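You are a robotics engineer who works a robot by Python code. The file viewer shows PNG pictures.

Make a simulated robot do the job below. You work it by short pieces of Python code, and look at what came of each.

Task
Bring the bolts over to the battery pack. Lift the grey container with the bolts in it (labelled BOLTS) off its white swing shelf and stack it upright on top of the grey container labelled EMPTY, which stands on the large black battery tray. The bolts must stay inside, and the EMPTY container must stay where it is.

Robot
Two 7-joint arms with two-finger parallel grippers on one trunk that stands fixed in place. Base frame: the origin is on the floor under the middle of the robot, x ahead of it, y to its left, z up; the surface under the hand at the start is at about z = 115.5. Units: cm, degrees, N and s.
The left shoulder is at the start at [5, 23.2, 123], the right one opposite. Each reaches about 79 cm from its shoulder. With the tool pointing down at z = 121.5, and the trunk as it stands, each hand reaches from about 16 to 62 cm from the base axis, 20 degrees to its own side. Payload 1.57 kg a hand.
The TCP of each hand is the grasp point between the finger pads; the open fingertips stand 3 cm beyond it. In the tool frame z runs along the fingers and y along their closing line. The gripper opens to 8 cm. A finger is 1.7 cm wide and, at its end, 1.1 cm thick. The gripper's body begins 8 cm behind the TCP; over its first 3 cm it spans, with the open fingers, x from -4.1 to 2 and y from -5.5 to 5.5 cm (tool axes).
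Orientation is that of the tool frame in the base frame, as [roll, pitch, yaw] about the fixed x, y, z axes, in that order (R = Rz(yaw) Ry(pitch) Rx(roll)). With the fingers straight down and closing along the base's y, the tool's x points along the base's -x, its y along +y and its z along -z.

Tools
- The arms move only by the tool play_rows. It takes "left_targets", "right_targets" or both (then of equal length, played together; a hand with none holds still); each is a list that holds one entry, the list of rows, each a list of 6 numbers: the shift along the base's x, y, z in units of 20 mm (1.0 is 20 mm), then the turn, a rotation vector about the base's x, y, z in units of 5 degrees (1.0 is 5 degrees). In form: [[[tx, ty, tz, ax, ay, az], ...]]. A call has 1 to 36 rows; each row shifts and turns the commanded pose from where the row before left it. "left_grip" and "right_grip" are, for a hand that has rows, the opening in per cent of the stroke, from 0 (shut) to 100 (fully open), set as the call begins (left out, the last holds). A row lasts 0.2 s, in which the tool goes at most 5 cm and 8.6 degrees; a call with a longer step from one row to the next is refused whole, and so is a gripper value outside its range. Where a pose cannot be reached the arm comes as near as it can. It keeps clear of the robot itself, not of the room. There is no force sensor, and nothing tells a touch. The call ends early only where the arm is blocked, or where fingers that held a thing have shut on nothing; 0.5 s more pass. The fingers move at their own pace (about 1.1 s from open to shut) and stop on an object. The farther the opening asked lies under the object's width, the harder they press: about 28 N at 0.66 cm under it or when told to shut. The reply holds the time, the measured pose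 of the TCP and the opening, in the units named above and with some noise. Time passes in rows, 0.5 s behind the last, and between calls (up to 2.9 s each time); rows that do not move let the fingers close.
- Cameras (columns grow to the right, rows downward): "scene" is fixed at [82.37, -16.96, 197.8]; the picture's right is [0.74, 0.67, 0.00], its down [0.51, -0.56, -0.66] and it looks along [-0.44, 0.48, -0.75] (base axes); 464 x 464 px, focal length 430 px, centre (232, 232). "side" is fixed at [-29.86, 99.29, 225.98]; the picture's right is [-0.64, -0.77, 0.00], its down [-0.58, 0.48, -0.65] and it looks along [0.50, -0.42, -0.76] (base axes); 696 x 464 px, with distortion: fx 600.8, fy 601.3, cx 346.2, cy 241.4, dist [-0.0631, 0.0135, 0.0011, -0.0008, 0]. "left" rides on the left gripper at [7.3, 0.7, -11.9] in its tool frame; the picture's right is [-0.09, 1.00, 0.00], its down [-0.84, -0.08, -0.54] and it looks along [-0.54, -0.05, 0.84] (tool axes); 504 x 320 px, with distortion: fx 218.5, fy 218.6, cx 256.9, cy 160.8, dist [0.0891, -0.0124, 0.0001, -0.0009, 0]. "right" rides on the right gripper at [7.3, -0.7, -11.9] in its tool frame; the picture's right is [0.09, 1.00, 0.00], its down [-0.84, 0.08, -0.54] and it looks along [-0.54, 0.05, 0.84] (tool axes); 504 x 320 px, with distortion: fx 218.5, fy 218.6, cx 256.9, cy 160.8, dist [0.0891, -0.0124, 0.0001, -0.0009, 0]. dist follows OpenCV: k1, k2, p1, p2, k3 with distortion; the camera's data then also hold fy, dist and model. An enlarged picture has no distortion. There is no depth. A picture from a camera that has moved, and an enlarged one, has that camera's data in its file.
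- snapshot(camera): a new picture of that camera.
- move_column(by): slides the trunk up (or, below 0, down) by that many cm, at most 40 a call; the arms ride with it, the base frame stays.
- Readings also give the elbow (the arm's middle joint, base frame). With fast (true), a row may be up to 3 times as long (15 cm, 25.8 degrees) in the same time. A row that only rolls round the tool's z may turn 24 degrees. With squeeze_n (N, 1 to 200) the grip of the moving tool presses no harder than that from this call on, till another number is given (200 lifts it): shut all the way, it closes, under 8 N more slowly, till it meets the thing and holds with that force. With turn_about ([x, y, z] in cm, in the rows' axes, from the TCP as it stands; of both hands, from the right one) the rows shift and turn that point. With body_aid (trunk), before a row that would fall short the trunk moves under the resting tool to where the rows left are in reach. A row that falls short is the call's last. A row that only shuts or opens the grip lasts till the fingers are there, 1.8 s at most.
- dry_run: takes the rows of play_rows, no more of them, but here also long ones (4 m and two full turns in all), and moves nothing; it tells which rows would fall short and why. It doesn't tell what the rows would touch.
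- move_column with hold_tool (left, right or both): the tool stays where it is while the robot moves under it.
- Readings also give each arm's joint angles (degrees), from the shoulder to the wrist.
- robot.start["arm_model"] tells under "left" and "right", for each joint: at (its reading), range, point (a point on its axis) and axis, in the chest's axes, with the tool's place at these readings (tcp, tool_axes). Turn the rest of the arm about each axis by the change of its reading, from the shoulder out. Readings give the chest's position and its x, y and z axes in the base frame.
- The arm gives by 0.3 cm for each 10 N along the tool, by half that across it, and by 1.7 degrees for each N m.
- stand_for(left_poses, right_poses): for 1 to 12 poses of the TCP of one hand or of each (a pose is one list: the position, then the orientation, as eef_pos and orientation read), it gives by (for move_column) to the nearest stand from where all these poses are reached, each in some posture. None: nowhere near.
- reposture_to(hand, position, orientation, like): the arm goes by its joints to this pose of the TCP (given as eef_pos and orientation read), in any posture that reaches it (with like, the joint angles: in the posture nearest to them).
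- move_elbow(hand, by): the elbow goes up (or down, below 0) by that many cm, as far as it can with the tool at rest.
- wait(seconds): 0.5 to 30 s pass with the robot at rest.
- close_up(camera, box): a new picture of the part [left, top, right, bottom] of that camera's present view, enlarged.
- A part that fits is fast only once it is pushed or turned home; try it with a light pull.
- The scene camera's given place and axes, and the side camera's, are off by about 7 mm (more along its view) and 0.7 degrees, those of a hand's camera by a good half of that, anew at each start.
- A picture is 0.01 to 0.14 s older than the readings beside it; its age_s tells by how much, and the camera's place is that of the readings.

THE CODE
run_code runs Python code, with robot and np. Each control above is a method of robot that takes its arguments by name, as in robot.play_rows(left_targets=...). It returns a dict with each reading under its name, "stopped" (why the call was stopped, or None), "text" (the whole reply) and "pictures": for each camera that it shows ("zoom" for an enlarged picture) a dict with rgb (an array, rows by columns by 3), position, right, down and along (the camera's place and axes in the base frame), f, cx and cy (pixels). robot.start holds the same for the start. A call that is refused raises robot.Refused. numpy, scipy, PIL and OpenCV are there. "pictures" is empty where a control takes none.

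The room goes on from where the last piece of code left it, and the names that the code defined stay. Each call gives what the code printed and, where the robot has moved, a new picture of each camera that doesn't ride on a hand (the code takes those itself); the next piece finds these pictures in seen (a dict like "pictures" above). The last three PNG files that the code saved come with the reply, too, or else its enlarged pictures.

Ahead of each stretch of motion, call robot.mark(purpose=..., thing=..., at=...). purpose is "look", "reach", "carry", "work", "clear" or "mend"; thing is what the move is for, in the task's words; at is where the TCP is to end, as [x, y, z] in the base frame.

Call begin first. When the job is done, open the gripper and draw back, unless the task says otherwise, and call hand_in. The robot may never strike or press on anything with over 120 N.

Request:
begin()

```text
The code runs in /workdir/runs/start0.
t: 0.0
left_eef_pos: [19.33, 28.88, 138.17]
left_orientation: [180.0, 0.0, -179.9]
left_grip_width: 8.0
left_joint angles: [23.1, 141.3, 25.2, 102.8, -23.1, 115.2, -149.3]
left_elbow: [-2.7, 40.83, 145.3]
right_eef_pos: [28.25, 3.2, 142.86]
right_orientation: [179.9, 0.0, 179.9]
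right_grip_width: 7.97
right_joint angles: [158.9, -5.2, -107.6, 51.7, -20.6, 115.2, -117.5]
right_elbow: [16.09, -18.7, 149.67]
trunk travel left (down, up): [-39.8, 4.5]
chest position: [0.01, 0.04, 123.01]
chest axes: [[1.0, 0.0, 0.0], [0.0, 1.0, 0.0], [0.0, 0.0, 1.0]]
at 0 s; pictures: scene, side
```

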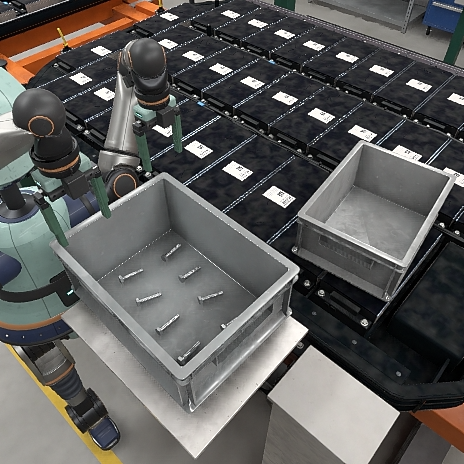

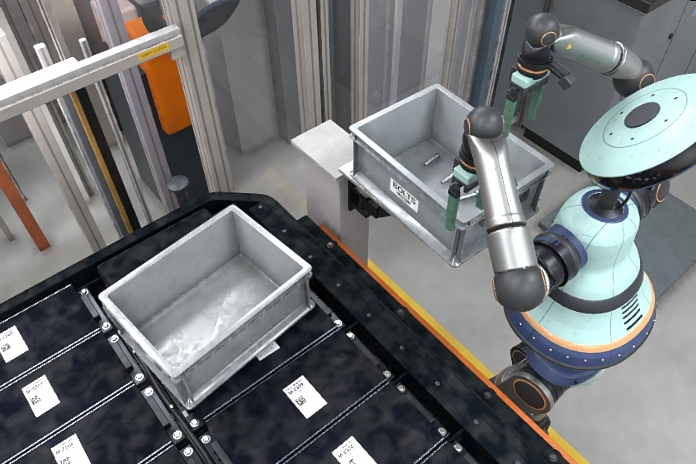

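```python
print(robot.start.keys())
print(robot.start['text'] if 'text' in robot.start else '')
for k,v in robot.start['pictures'].items():
    print(k,{a:(b if a!='rgb' else b.shape) for a,b in v.items()})
print(robot.start['arm_model'])
from PIL import Image
for k in ['scene','side']:
    r=robot.snapshot(camera=k)
    im=Image.fromarray(r['pictures'][k]['rgb'])
    im.resize((im.width*2,im.height*2),Image.LANCZOS).save(k+'.png')
```

```text
dict_keys(['stopped', 'text', 't', 'left_eef_pos', 'left_orientation', 'left_grip_width', 'left_joint angles', 'left_elbow', 'right_eef_pos', 'right_orientation', 'right_grip_width', 'right_joint angles', 'right_elbow', 'trunk travel left (down, up)', 'chest position', 'chest axes', 'pictures', 'arm_model'])
t: 0.0
left_eef_pos: [19.33, 28.88, 138.17]
left_orientation: [180.0, 0.0, -179.9]
left_grip_width: 8.0
left_joint angles: [23.1, 141.3, 25.2, 102.8, -23.1, 115.2, -149.3]
left_elbow: [-2.7, 40.83, 145.3]
right_eef_pos: [28.25, 3.2, 142.86]
right_orientation: [179.9, 0.0, 179.9]
right_grip_width: 7.97
right_joint angles: [158.9, -5.2, -107.6, 51.7, -20.6, 115.2, -117.5]
right_elbow: [16.09, -18.7, 149.67]
trunk travel left (down, up): [-39.8, 4.5]
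chest position: [0.01, 0.04, 123.01]
chest axes: [[1.0, 0.0, 0.0], [0.0, 1.0, 0.0], [0.0, 0.0, 1.0]]
scene {'position': array([ 82.37, -16.96, 197.8 ]), 'right': array([0.738 , 0.6748, 0.    ]), 'down': array([ 0.5091, -0.5568, -0.6563]), 'along': array([-0.4428,  0.4843, -0.7545]), 'f': 429.7, 'cx': 232.0, 'cy': 232.0, 'age_s': 0.046, 'rgb': (464, 464, 3)}
right {'position': array([ 20.76,   2.52, 154.7 ]), 'right': array([-0.0908,  0.9958,  0.0043]), 'down': array([0.8373, 0.0741, 0.5417]), 'along': array([ 0.5391,  0.0528, -0.8405]), 'f': 218.5, 'cx': 256.9, 'cy': 160.8, 'fy': 218.6, 'dist': array([ 0.0891, -0.0124,  0.0001, -0.0009,  0.    ]), 'model': 'radial', 'age_s': 0.05, 'rgb': (320, 504, 3)}
left {'position': array([ 12.1 ,  29.55, 149.95]), 'right': array([9.260e-02, 9.957e-01, 3.000e-04]), 'down': array([ 0.8362, -0.0779,  0.5429]), 'along': array([ 0.5406, -0.05  , -0.8397]), 'f': 218.5, 'cx': 256.9, 'cy': 160.8, 'fy': 218.6, 'dist': array([ 0.0891, -0.0124,  0.0001, -0.0009,  0.    ]), 'model': 'radial', 'age_s': 0.025, 'rgb': (320, 504, 3)}
side {'position': array([-29.86,  99.29, 225.98]), 'right': array([-0.6374, -0.7705,  0.    ]), 'down': array([-0.5846,  0.4836, -0.6514]), 'along': array([ 0.5019, -0.4152, -0.7587]), 'f': 600.8, 'cx': 346.2, 'cy': 241.4, 'fy': 601.3, 'dist': array([-0.0631,  0.0135,  0.0011, -0.0008,  0.    ]), 'model': 'radial', 'age_s': 0.023, 'rgb': (464, 696, 3)}
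{'left': {'at': [23.08, 141.27, 25.16, 102.8, -23.05, 115.16, -149.29], 'range': [[-66.0, 170.0], [-23.0, 147.0], [-147.0, 147.0], [2.0, 144.0], [-164.0, 164.0], [-115.0, 115.0], [-172.0, 172.0]], 'point': [[5.0, 16.77, 0.0], [5.0, 23.21, 0.0], [2.3, 28.74, 6.34], [-2.55, 40.97, 22.34], [4.27, 37.83, 27.88], [19.35, 28.88, 36.13], [19.36, 28.88, 30.63]], 'axis': [[0.0, -1.0, 0.0], [0.92, 0.0, 0.392], [0.3058, -0.6256, -0.7177], [0.613, 0.7061, -0.3544], [-0.7781, 0.4619, -0.4256], [0.5105, 0.8599, 0.0], [-0.0004, 0.0003, 1.0]], 'slides': [False, False, False, False, False, False, False], 'tcp': [19.36, 28.87, 15.13], 'tool_axes': [[-1.0, -0.0002, -0.0004], [-0.0002, 1.0, -0.0003], [0.0004, -0.0003, -1.0]]}, 'right': {'at': [158.86, -5.16, -107.55, 51.66, -20.57, 115.16, -117.5], 'range': [[-66.0, 170.0], [-23.0, 147.0], [-147.0, 147.0], [2.0, 144.0], [-164.0, 164.0], [-115.0, 115.0], [-172.0, 172.0]], 'point': [[5.0, -16.77, 0.0], [5.0, -23.21, 0.0], [8.17, -22.42, 8.21], [16.08, -18.66, 26.98], [20.16, -12.4, 32.58], [28.28, 3.11, 40.88], [28.28, 3.13, 35.38]], 'axis': [[0.0, -1.0, 0.0], [0.9327, 0.0, -0.3607], [0.3592, 0.0899, 0.9289], [-0.899, 0.3003, 0.3186], [0.4192, 0.8005, 0.4283], [-0.8862, 0.4634, 0.0012], [0.0005, 0.0036, -1.0]], 'slides': [False, False, False, False, False, False, False], 'tcp': [28.29, 3.19, 19.88], 'tool_axes': [[-1.0, 0.0018, -0.0005], [0.0018, 1.0, 0.0036], [0.0005, 0.0036, -1.0]]}}
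at 0 s; pictures: scene.png, side.png
```

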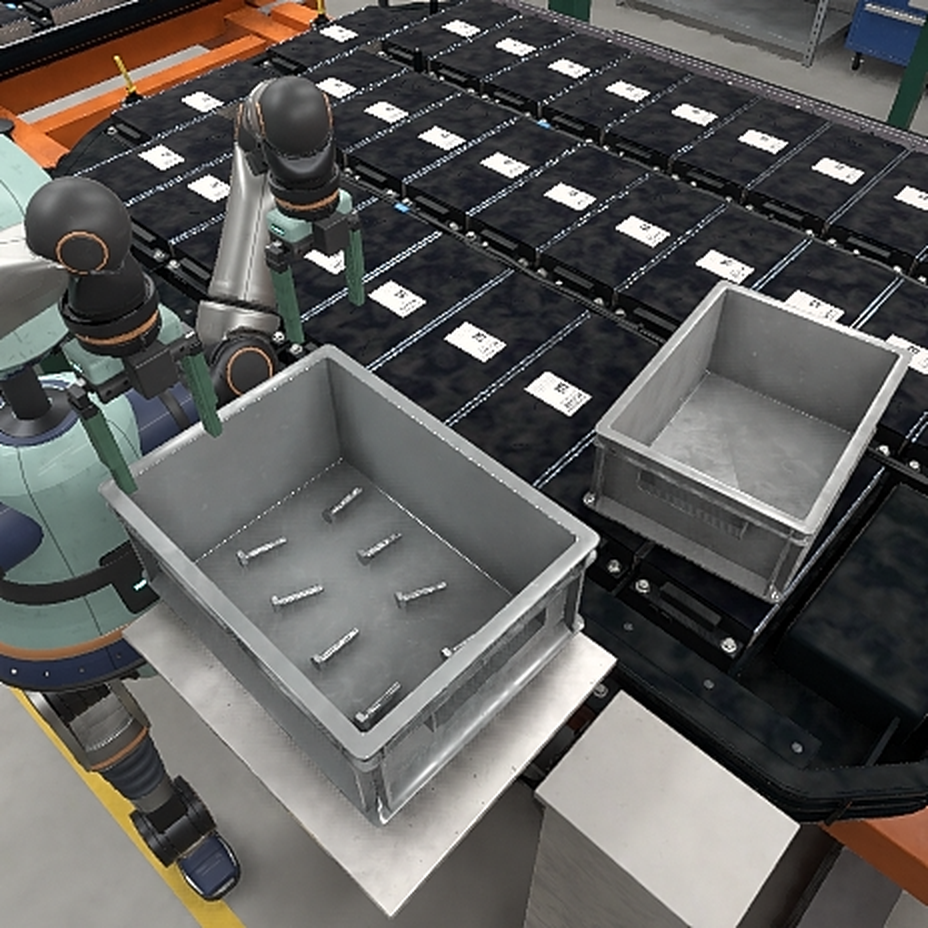

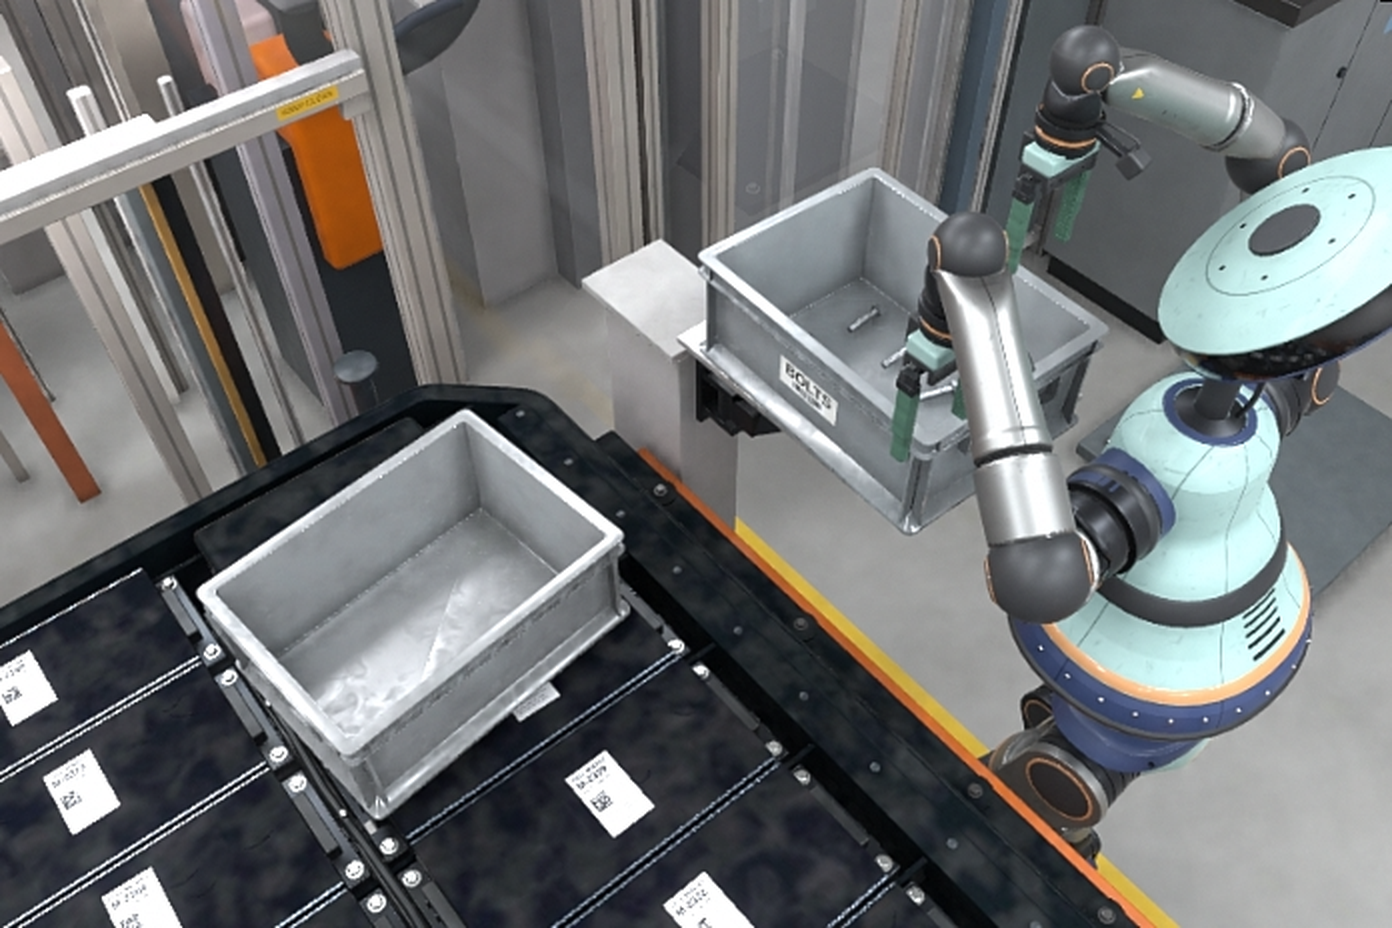

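```python
Z={}
def zoom(cam,box,name):
    r=robot.close_up(camera=cam,box=box)
    p=r['pictures']['zoom']; Z[name]=p
    Image.fromarray(p['rgb']).save(name+'.png')
    print(name,{a:(b if a!='rgb' else b.shape) for a,b in p.items()})
    return p
zoom('scene',[40,160,310,430],'sc_b')
zoom('scene',[280,130,464,314],'sc_e')
S={}
for k in ['left','right']:
    S[k]=robot.snapshot(camera=k)['pictures'][k]
im=Image.fromarray(np.vstack([S['left']['rgb'],S['right']['rgb']]))
im.resize((im.width*2,im.height*2),Image.LANCZOS).save('hands.png')
```

```text
sc_b {'position': array([ 82.37, -16.96, 197.8 ]), 'right': array([0.738 , 0.6748, 0.    ]), 'down': array([ 0.5091, -0.5568, -0.6563]), 'along': array([-0.4428,  0.4843, -0.7545]), 'f': 738.5, 'cx': 330.0, 'cy': 123.7, 'age_s': 0.046, 'rgb': (464, 464, 3)}
sc_e {'position': array([ 82.37, -16.96, 197.8 ]), 'right': array([0.738 , 0.6748, 0.    ]), 'down': array([ 0.5091, -0.5568, -0.6563]), 'along': array([-0.4428,  0.4843, -0.7545]), 'f': 1083.7, 'cx': -121.0, 'cy': 257.2, 'age_s': 0.046, 'rgb': (464, 464, 3)}
at 0 s; pictures: sc_b.png, sc_e.png, hands.png
```

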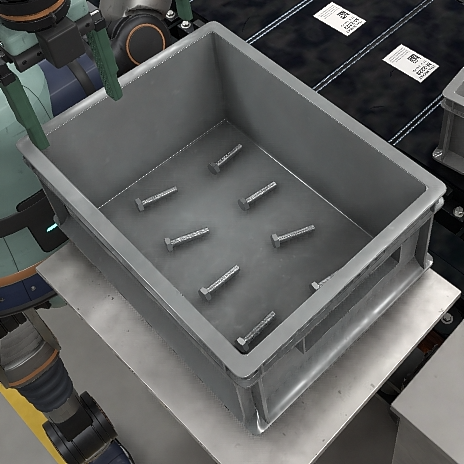

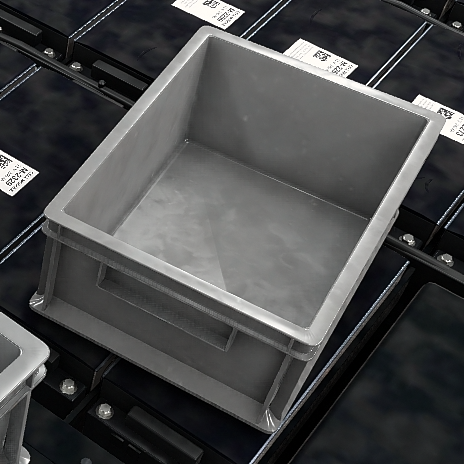

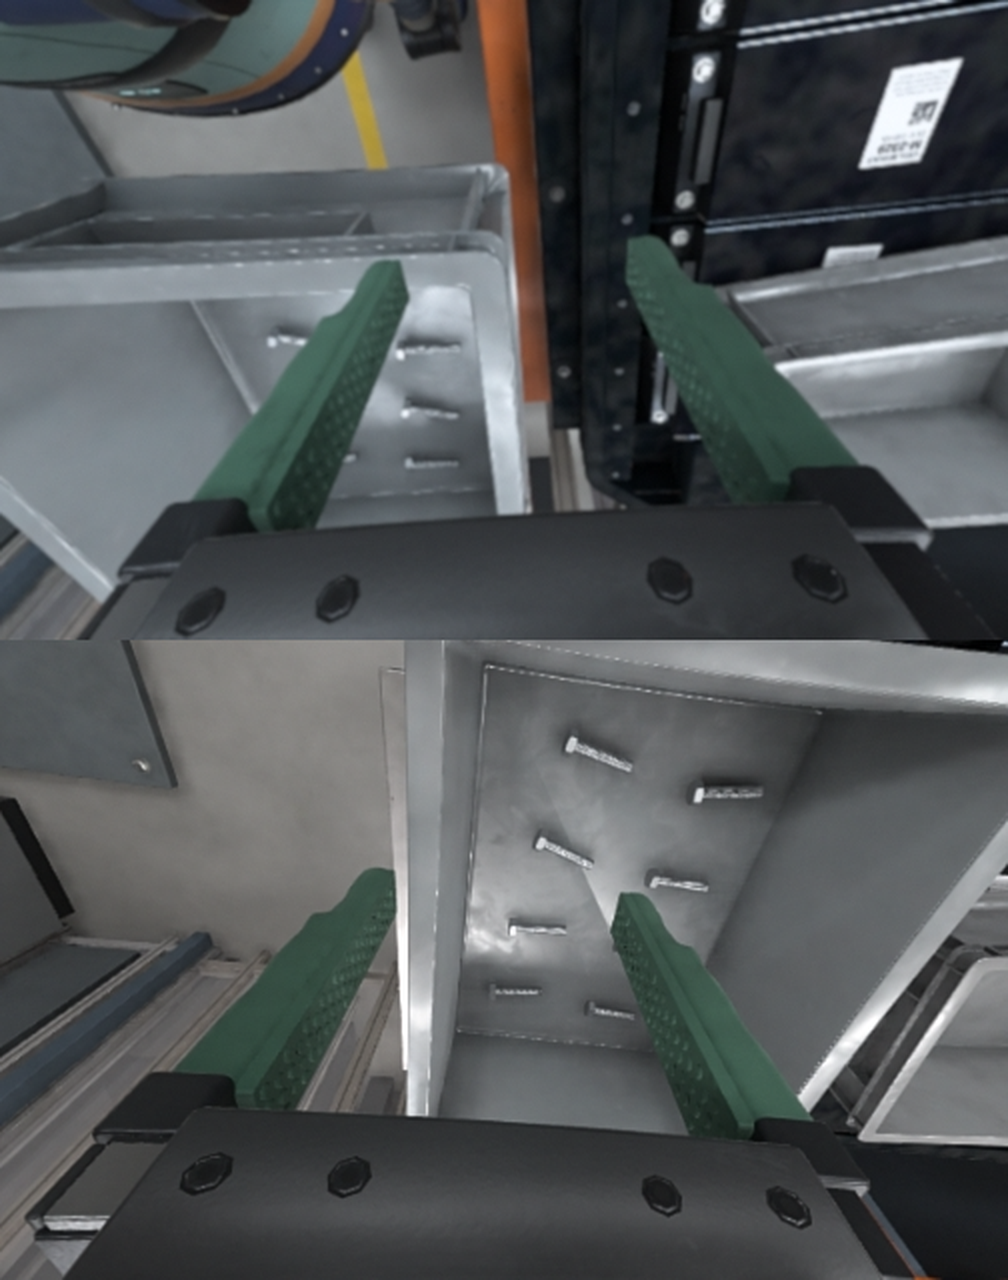

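```python
def zoom2(cam,box,name,sc=2):
    r=robot.close_up(camera=cam,box=box)
    p=r['pictures']['zoom']; Z[name]=p
    im=Image.fromarray(p['rgb']); im.resize((im.width*sc,im.height*sc),Image.LANCZOS).save(name+'.png')
    print(name,p['f'],p['cx'],p['cy'],p['rgb'].shape)
    return p
zoom2('side',[90,190,330,420],'si_e')
zoom2('side',[330,70,570,280],'si_b')
zoom2('scene',[280,130,464,314],'sc_e')
```

```text
si_e 1185.0 620.3 102.7 (460, 696, 3)
si_b 1297.7 120.0 375.7 (460, 696, 3)
sc_e 1083.7 -121.0 257.2 (464, 464, 3)
at 0 s; pictures: si_e.png, si_b.png, sc_e.png
```

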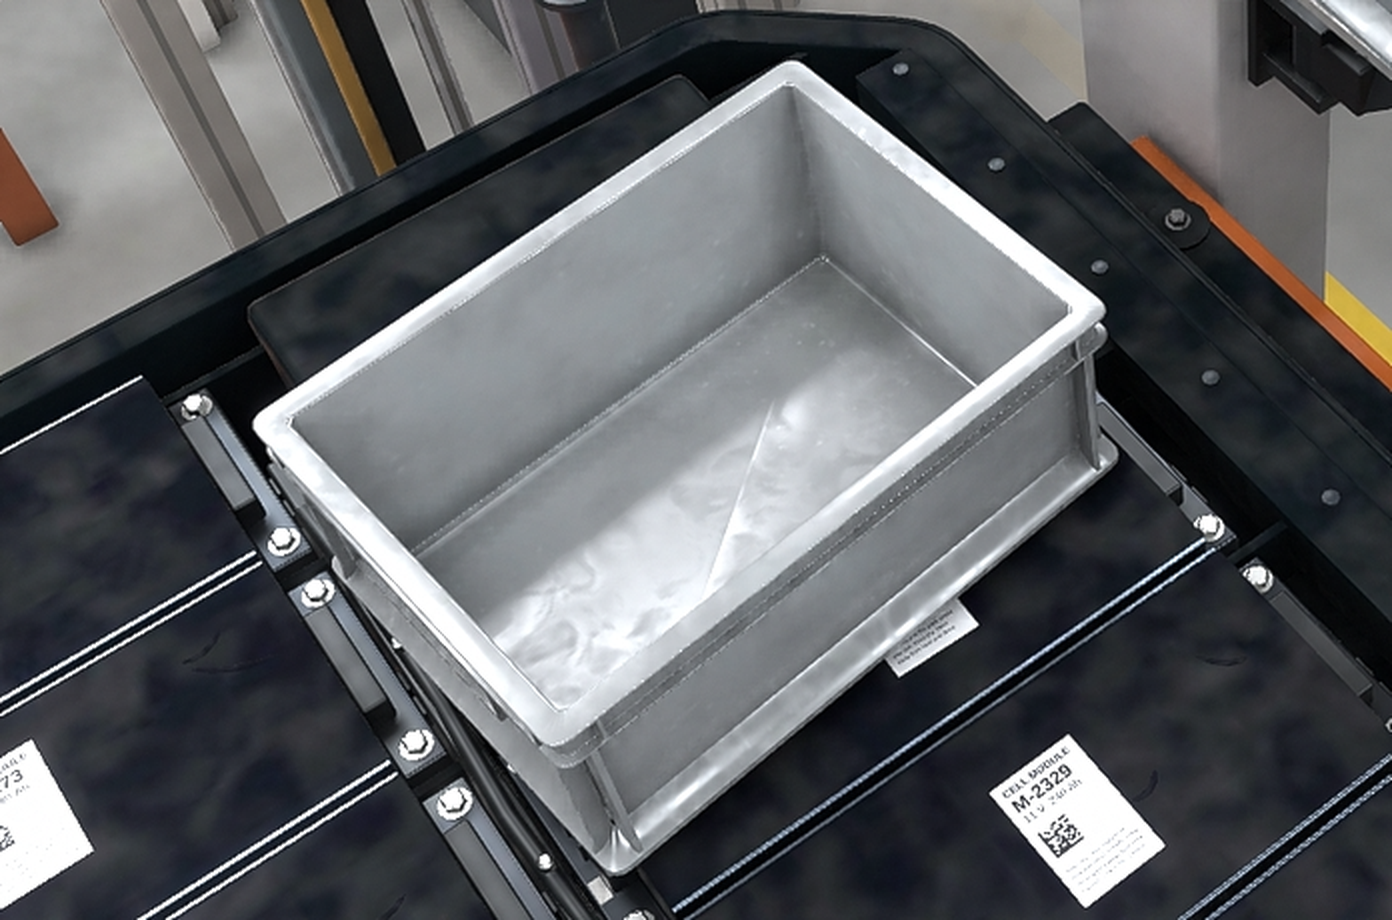

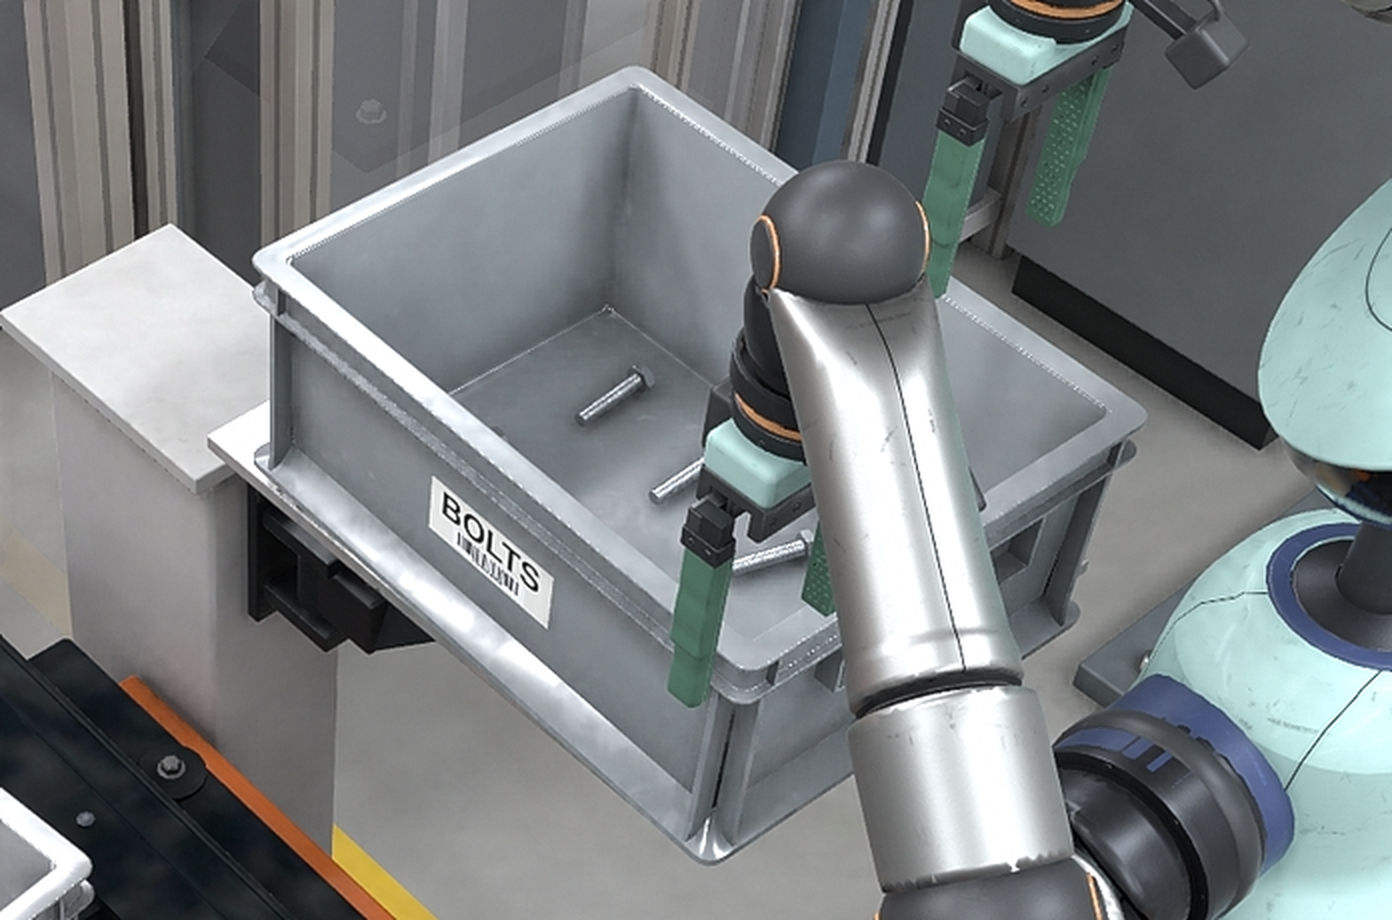

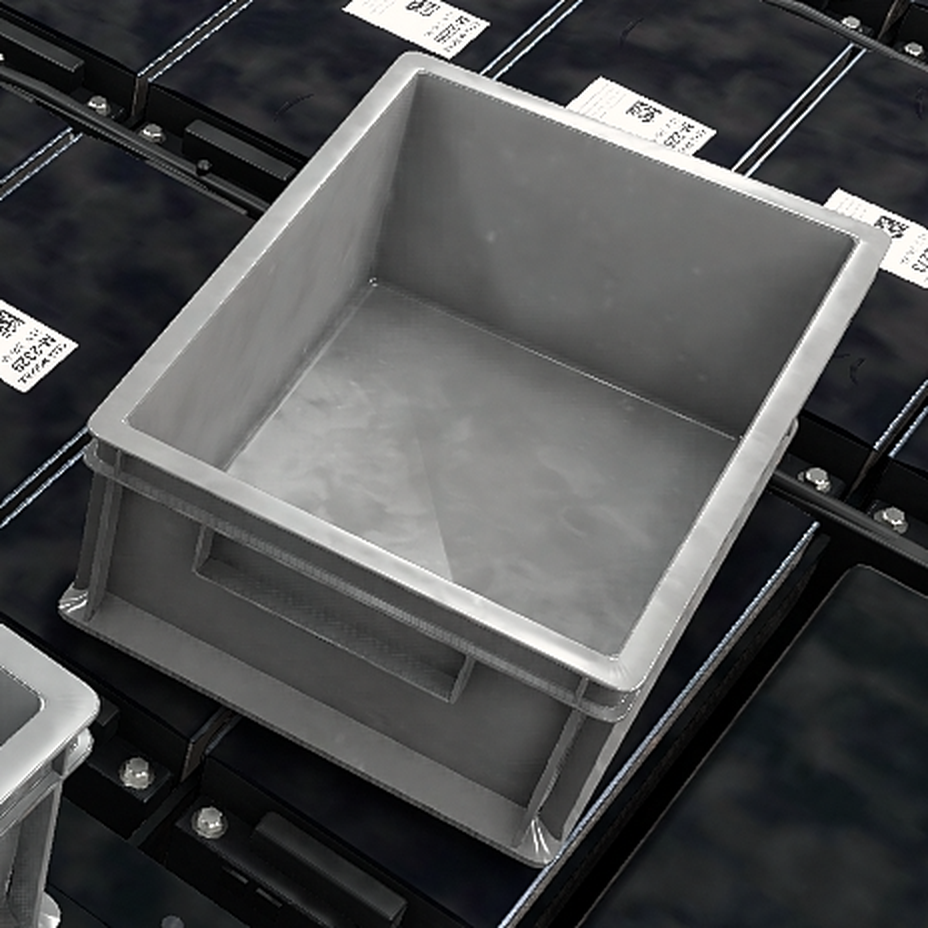

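```python
zoom2('scene',[40,160,310,430],'sc_b',3)
import cv2
def ray(p,u,v):
    if 'dist' in p and p.get('dist') is not None:
        K=np.array([[p['f'],0,p['cx']],[0,p.get('fy',p['f']),p['cy']],[0,0,1]])
        x,y=cv2.undistortPoints(np.array([[[u,v]]],float),K,np.array(p['dist']))[0,0]
    else:
        x=(u-p['cx'])/p['f']; y=(v-p['cy'])/p.get('fy',p['f'])
    d=x*np.array(p['right'])+y*np.array(p['down'])+np.array(p['along'])
    return np.array(p['position'],float),d/np.linalg.norm(d)
def tri(rs):
    A=np.zeros((3,3));b=np.zeros(3)
    for o,d in rs:
        M=np.eye(3)-np.outer(d,d);A+=M;b+=M@o
    X=np.linalg.solve(A,b)
    return X,[np.linalg.norm(np.cross(X-o,d)) for o,d in rs]
def onz(r,z):
    o,d=r; return o+d*(z-o[2])/d[2]
def proj(p,X):
    X=np.atleast_2d(X)-np.array(p['position'])
    x=X@p['right'];y=X@p['down'];z=X@p['along']
    x=x/z;y=y/z
    if p.get('dist') is not None:
        k1,k2,p1,p2,k3=p['dist'];r2=x*x+y*y;f=1+k1*r2+k2*r2*r2
        x,y=x*f+2*p1*x*y+p2*(r2+2*x*x),y*f+p1*(r2+2*y*y)+2*p2*x*y
    return np.stack([p['cx']+p['f']*x,p['cy']+p.get('fy',p['f'])*y],1)
np.set_printoptions(precision=2,suppress=True)
sc={'A':(416,68),'B':(860,237),'C':(617,660),'D':(122,422)}
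si={'C':(790,82),'D':(1074,312),'A':(560,712),'B':(287,420)}
E={}
for k in 'ABCD':
    E[k],e=tri([ray(Z['sc_e'],*(np.array(sc[k])/2)),ray(Z['si_e'],*(np.array(si[k])/2))]);print(k,E[k],e)
for a,b in ['AB','BC','CD','DA']: d=E[b]-E[a];print(a,b,np.linalg.norm(d),np.degrees(np.arctan2(d[1],d[0])))
print({a:(b if a!='rgb' else b.shape) for a,b in Z['si_e'].items()})
```

```text
sc_b 738.5 330.0 123.7 (464, 464, 3)
A [ 39.31  88.54 116.  ] [np.float64(0.6176324653500024), np.float64(0.6176324653500411)]
B [ 65.76  91.42 116.2 ] [np.float64(0.8022069476166677), np.float64(0.802206947616652)]
C [ 69.97  55.16 116.29] [np.float64(0.8493259178071081), np.float64(0.8493259178070994)]
D [ 43.5   52.37 115.97] [np.float64(0.8037418116475421), np.float64(0.8037418116475422)]
A B 26.60717872762053 6.222894672367039
B C 36.505415578999624 -83.39122394268101
C D 26.61675059576469 -173.98645582914511
D A 36.40803375902417 96.59693094469883
{'position': array([-29.86,  99.29, 225.98]), 'right': array([-0.64, -0.77,  0.  ]), 'down': array([-0.58,  0.48, -0.65]), 'along': array([ 0.5 , -0.42, -0.76]), 'f': 1185.0, 'cx': 620.3, 'cy': 102.7, 'age_s': 0.023, 'rgb': (460, 696, 3)}
at 0 s; pictures: sc_b.png
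```

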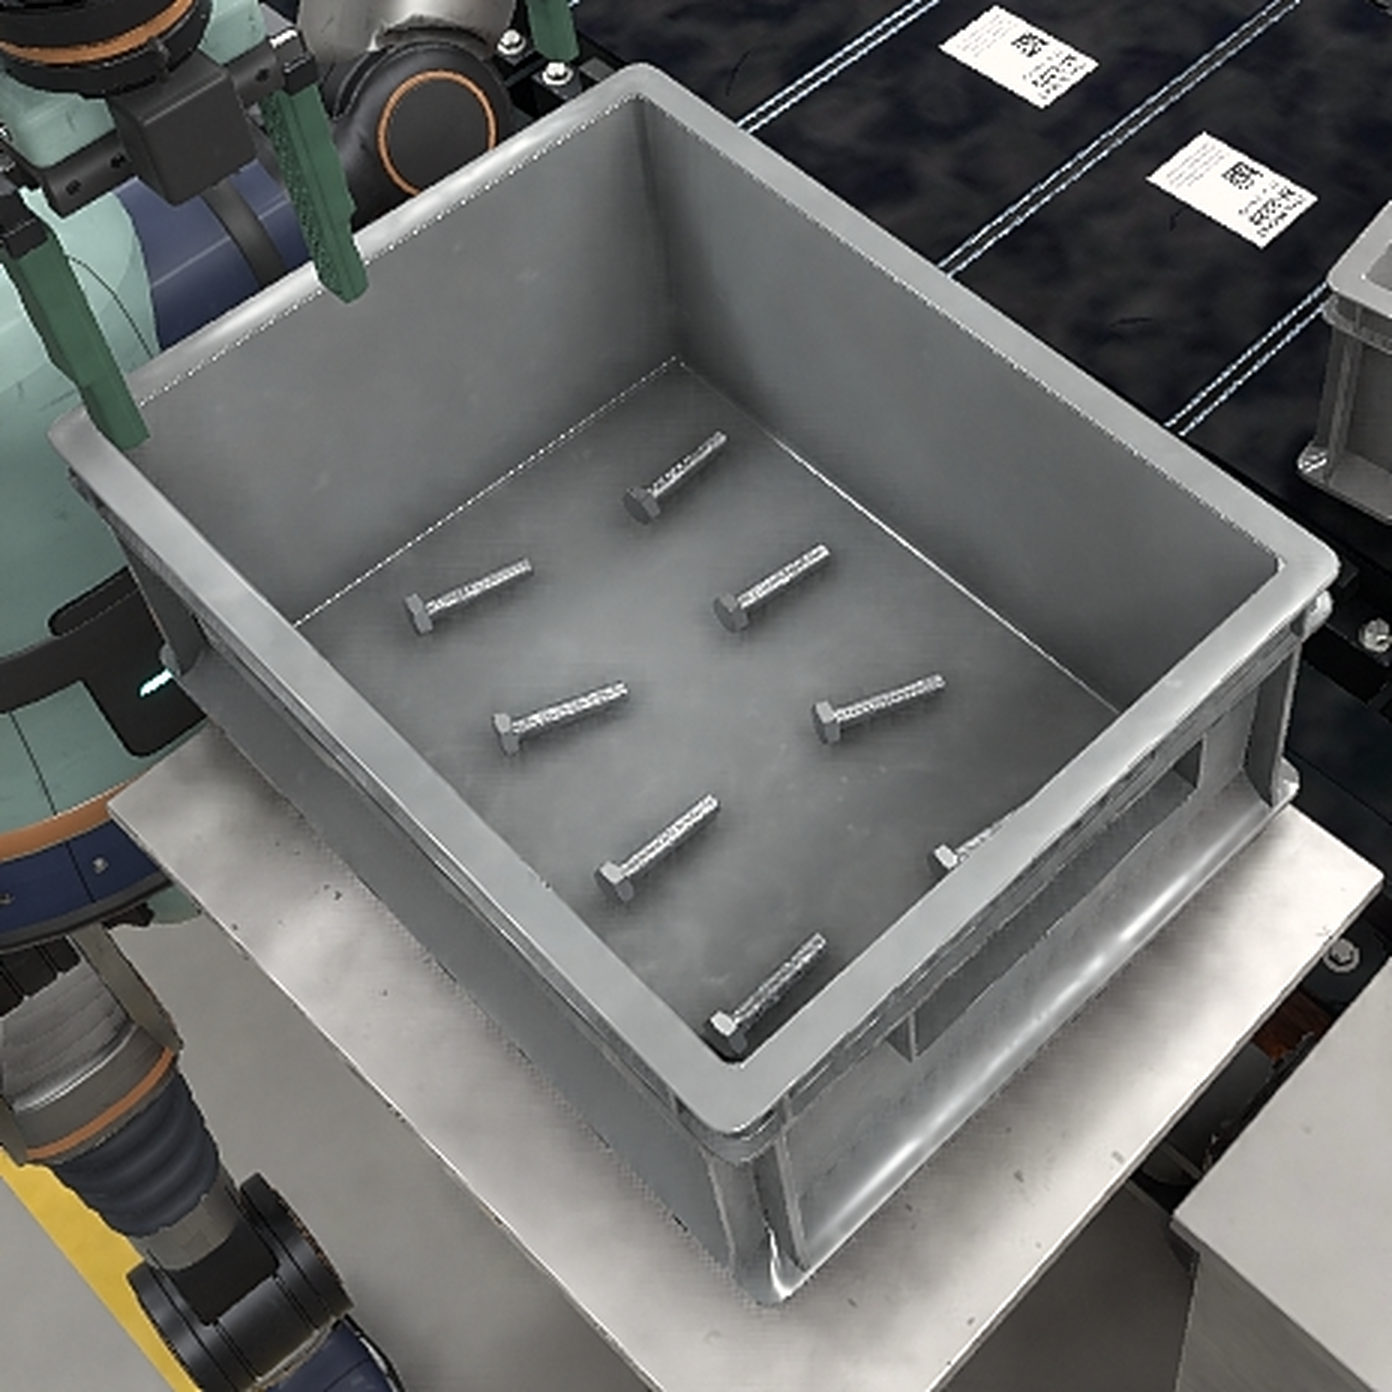

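```python
scb={'A':(638,92),'B':(1285,563),'C':(733,1070),'D':(105,432)}
sib={'C':(634,84),'B':(287,260),'D':(1112,412),'A':(748,642)}
Bx={}
for k in 'ABCD':
    Bx[k],e=tri([ray(Z['sc_b'],*(np.array(scb[k])/3)),ray(Z['si_b'],*(np.array(sib[k])/2))]);print(k,Bx[k],e)
for a,b in ['AB','BC','CD','DA']: d=Bx[b]-Bx[a];print(a,b,np.linalg.norm(d),np.degrees(np.arctan2(d[1],d[0])))
zoom2('left',[0,60,280,238],'l0',2)
zoom2('right',[170,0,504,260],'r0',2)
```

```text
A [ 21.62  25.57 133.18] [np.float64(0.8305231393188807), np.float64(0.8305231393188753)]
B [ 58.12  24.04 133.67] [np.float64(0.7472271616240909), np.float64(0.7472271616240843)]
C [ 57.23  -2.25 133.88] [np.float64(0.9092344026131405), np.float64(0.9092344026131455)]
D [ 20.75  -0.95 133.24] [np.float64(1.1523572087895957), np.float64(1.1523572087895724)]
A B 36.532575299583826 -2.409000812191273
B C 26.30836944573102 -91.92412052431254
C D 36.51476142325952 177.95232902911405
D A 26.538073130029694 88.11659418758423
l0 397.8 445.4 180.0 (319, 504, 3)
r0 279.1 191.0 195.6 (319, 504, 3)
at 0 s; pictures: l0.png, r0.png
```

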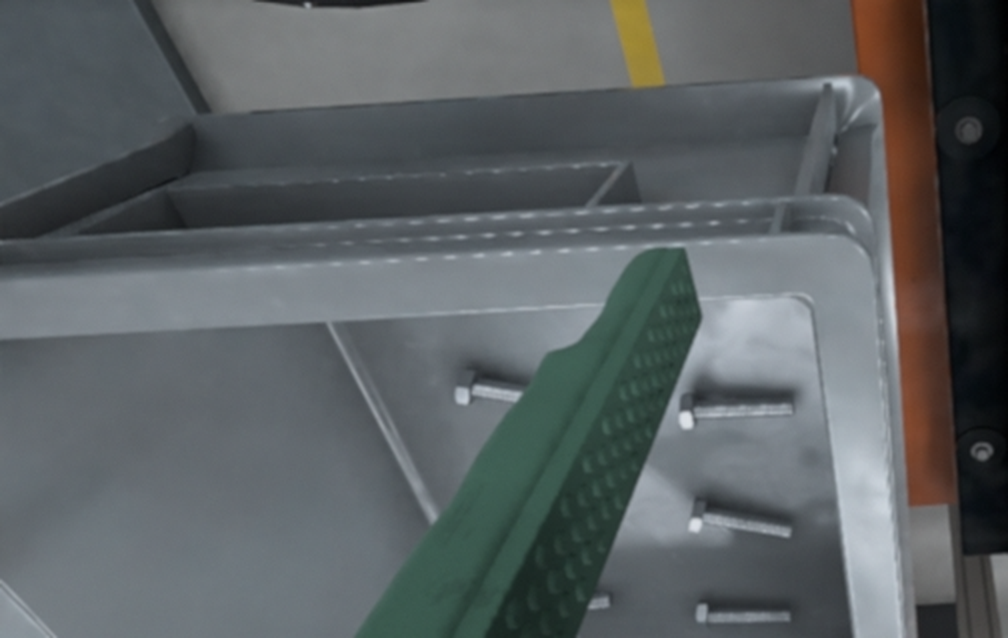

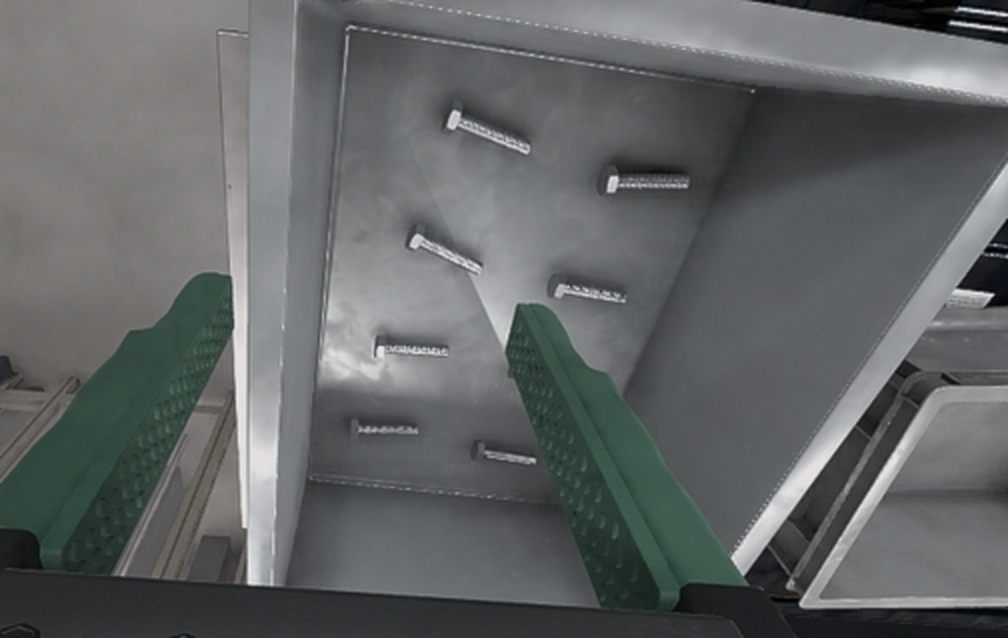

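```python
zoom2('scene',[150,345,228,423],'sc_bC',2)
zoom2('side',[410,200,526,277],'si_bA',2)
zoom2('side',[320,110,436,187],'si_bB',2)
```

```text
sc_bC 2556.4 487.8 -672.2 (464, 464, 3)
si_bA 3565.5 -378.7 247.5 (460, 696, 3)
si_bB 3561.5 158.0 782.4 (460, 696, 3)
at 0 s; pictures: sc_bC.png, si_bA.png, si_bB.png
```

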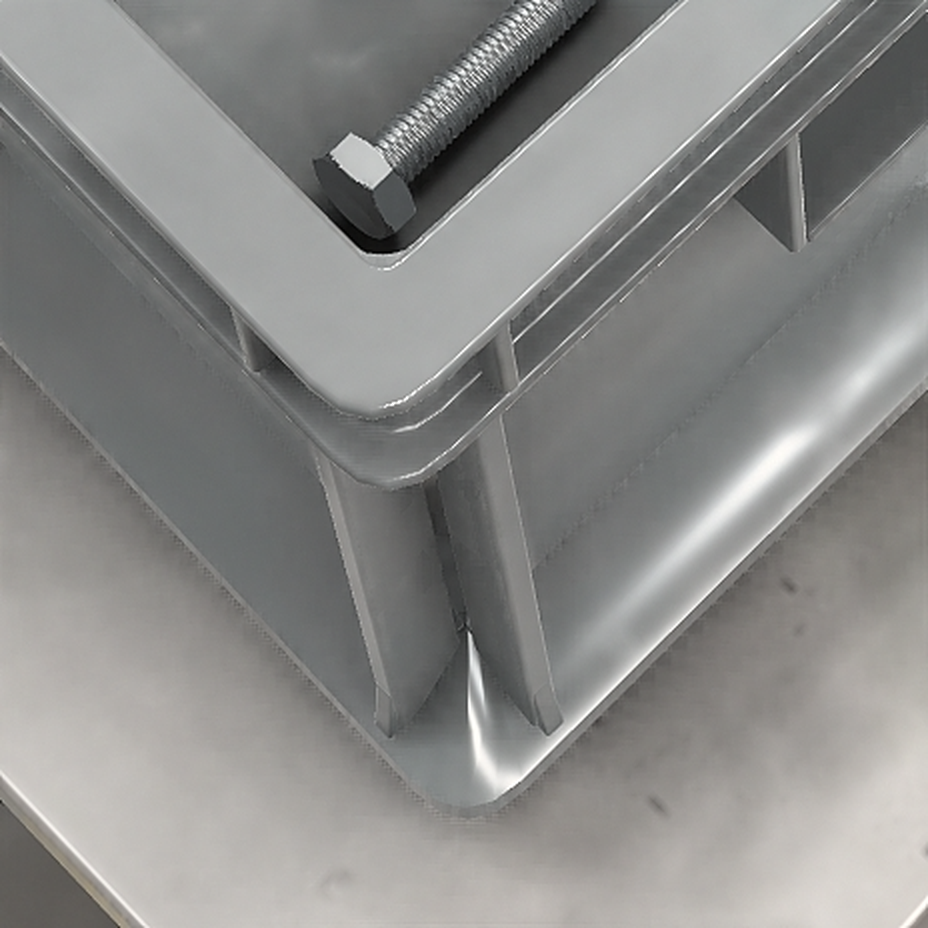

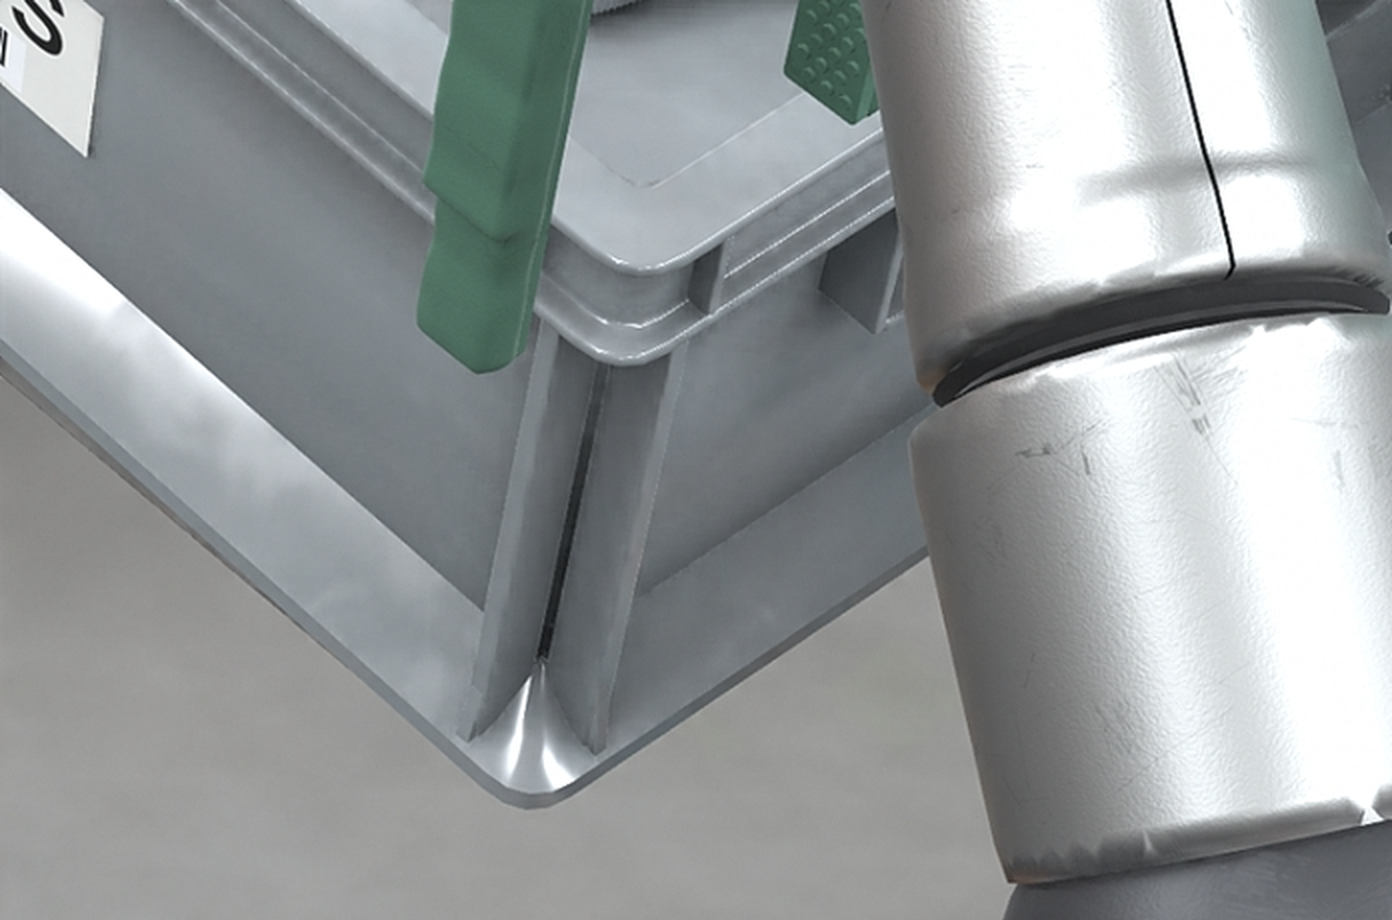

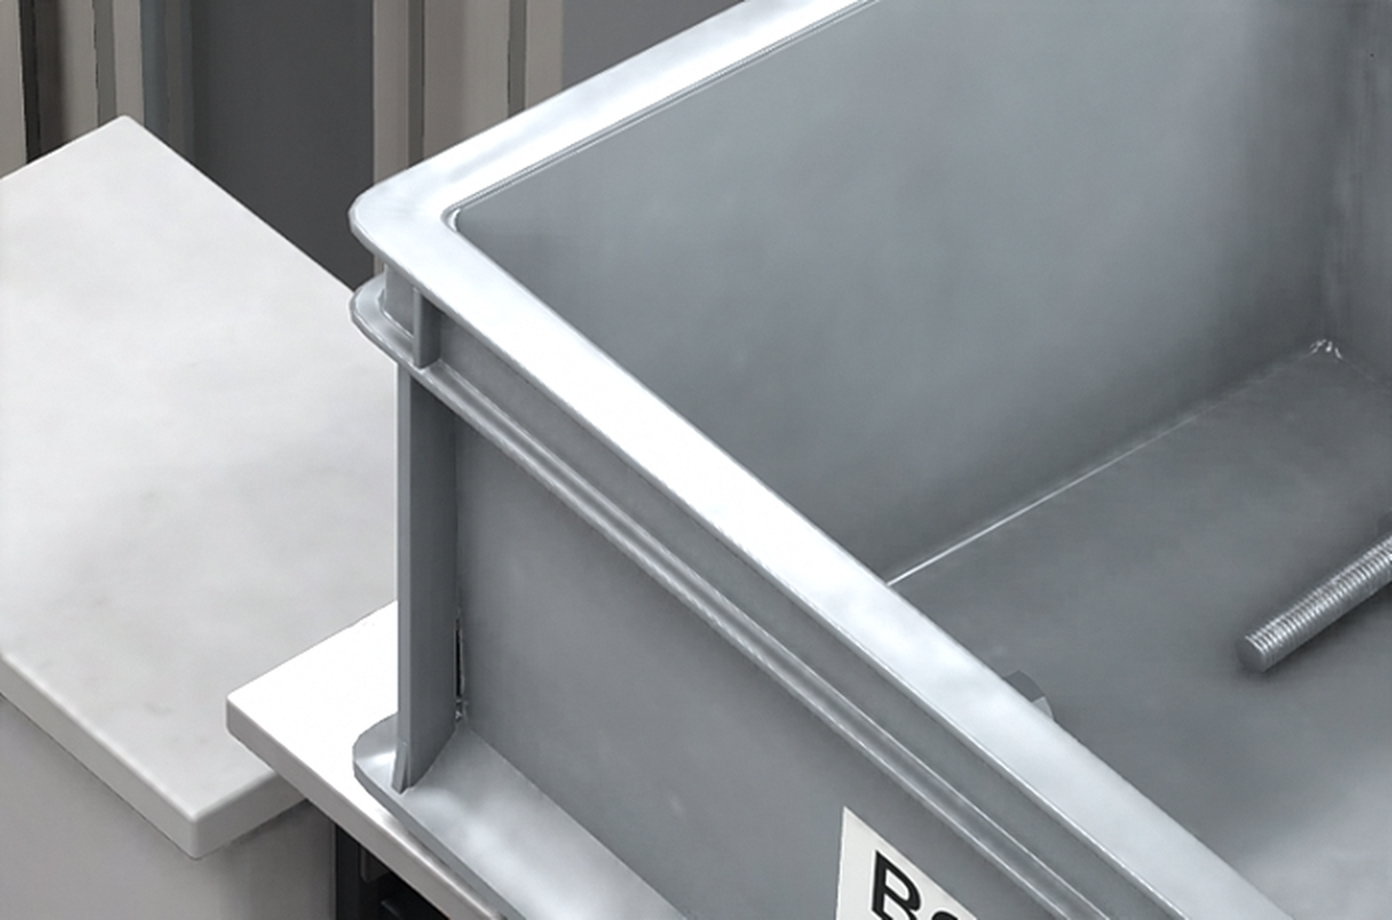

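```python
zoom2('scene',[360,235,438,313],'sc_eC',2)
zoom2('side',[130,345,246,422],'si_eA',2)
zoom2('left',[330,90,504,280],'l1',2)
```

```text
sc_eC 2556.4 -761.4 -17.8 (464, 464, 3)
si_eA 3506.7 1279.5 -605.8 (460, 696, 3)
l1 376.7 81.4 119.8 (319, 504, 3)
at 0 s; pictures: sc_eC.png, si_eA.png, l1.png
```

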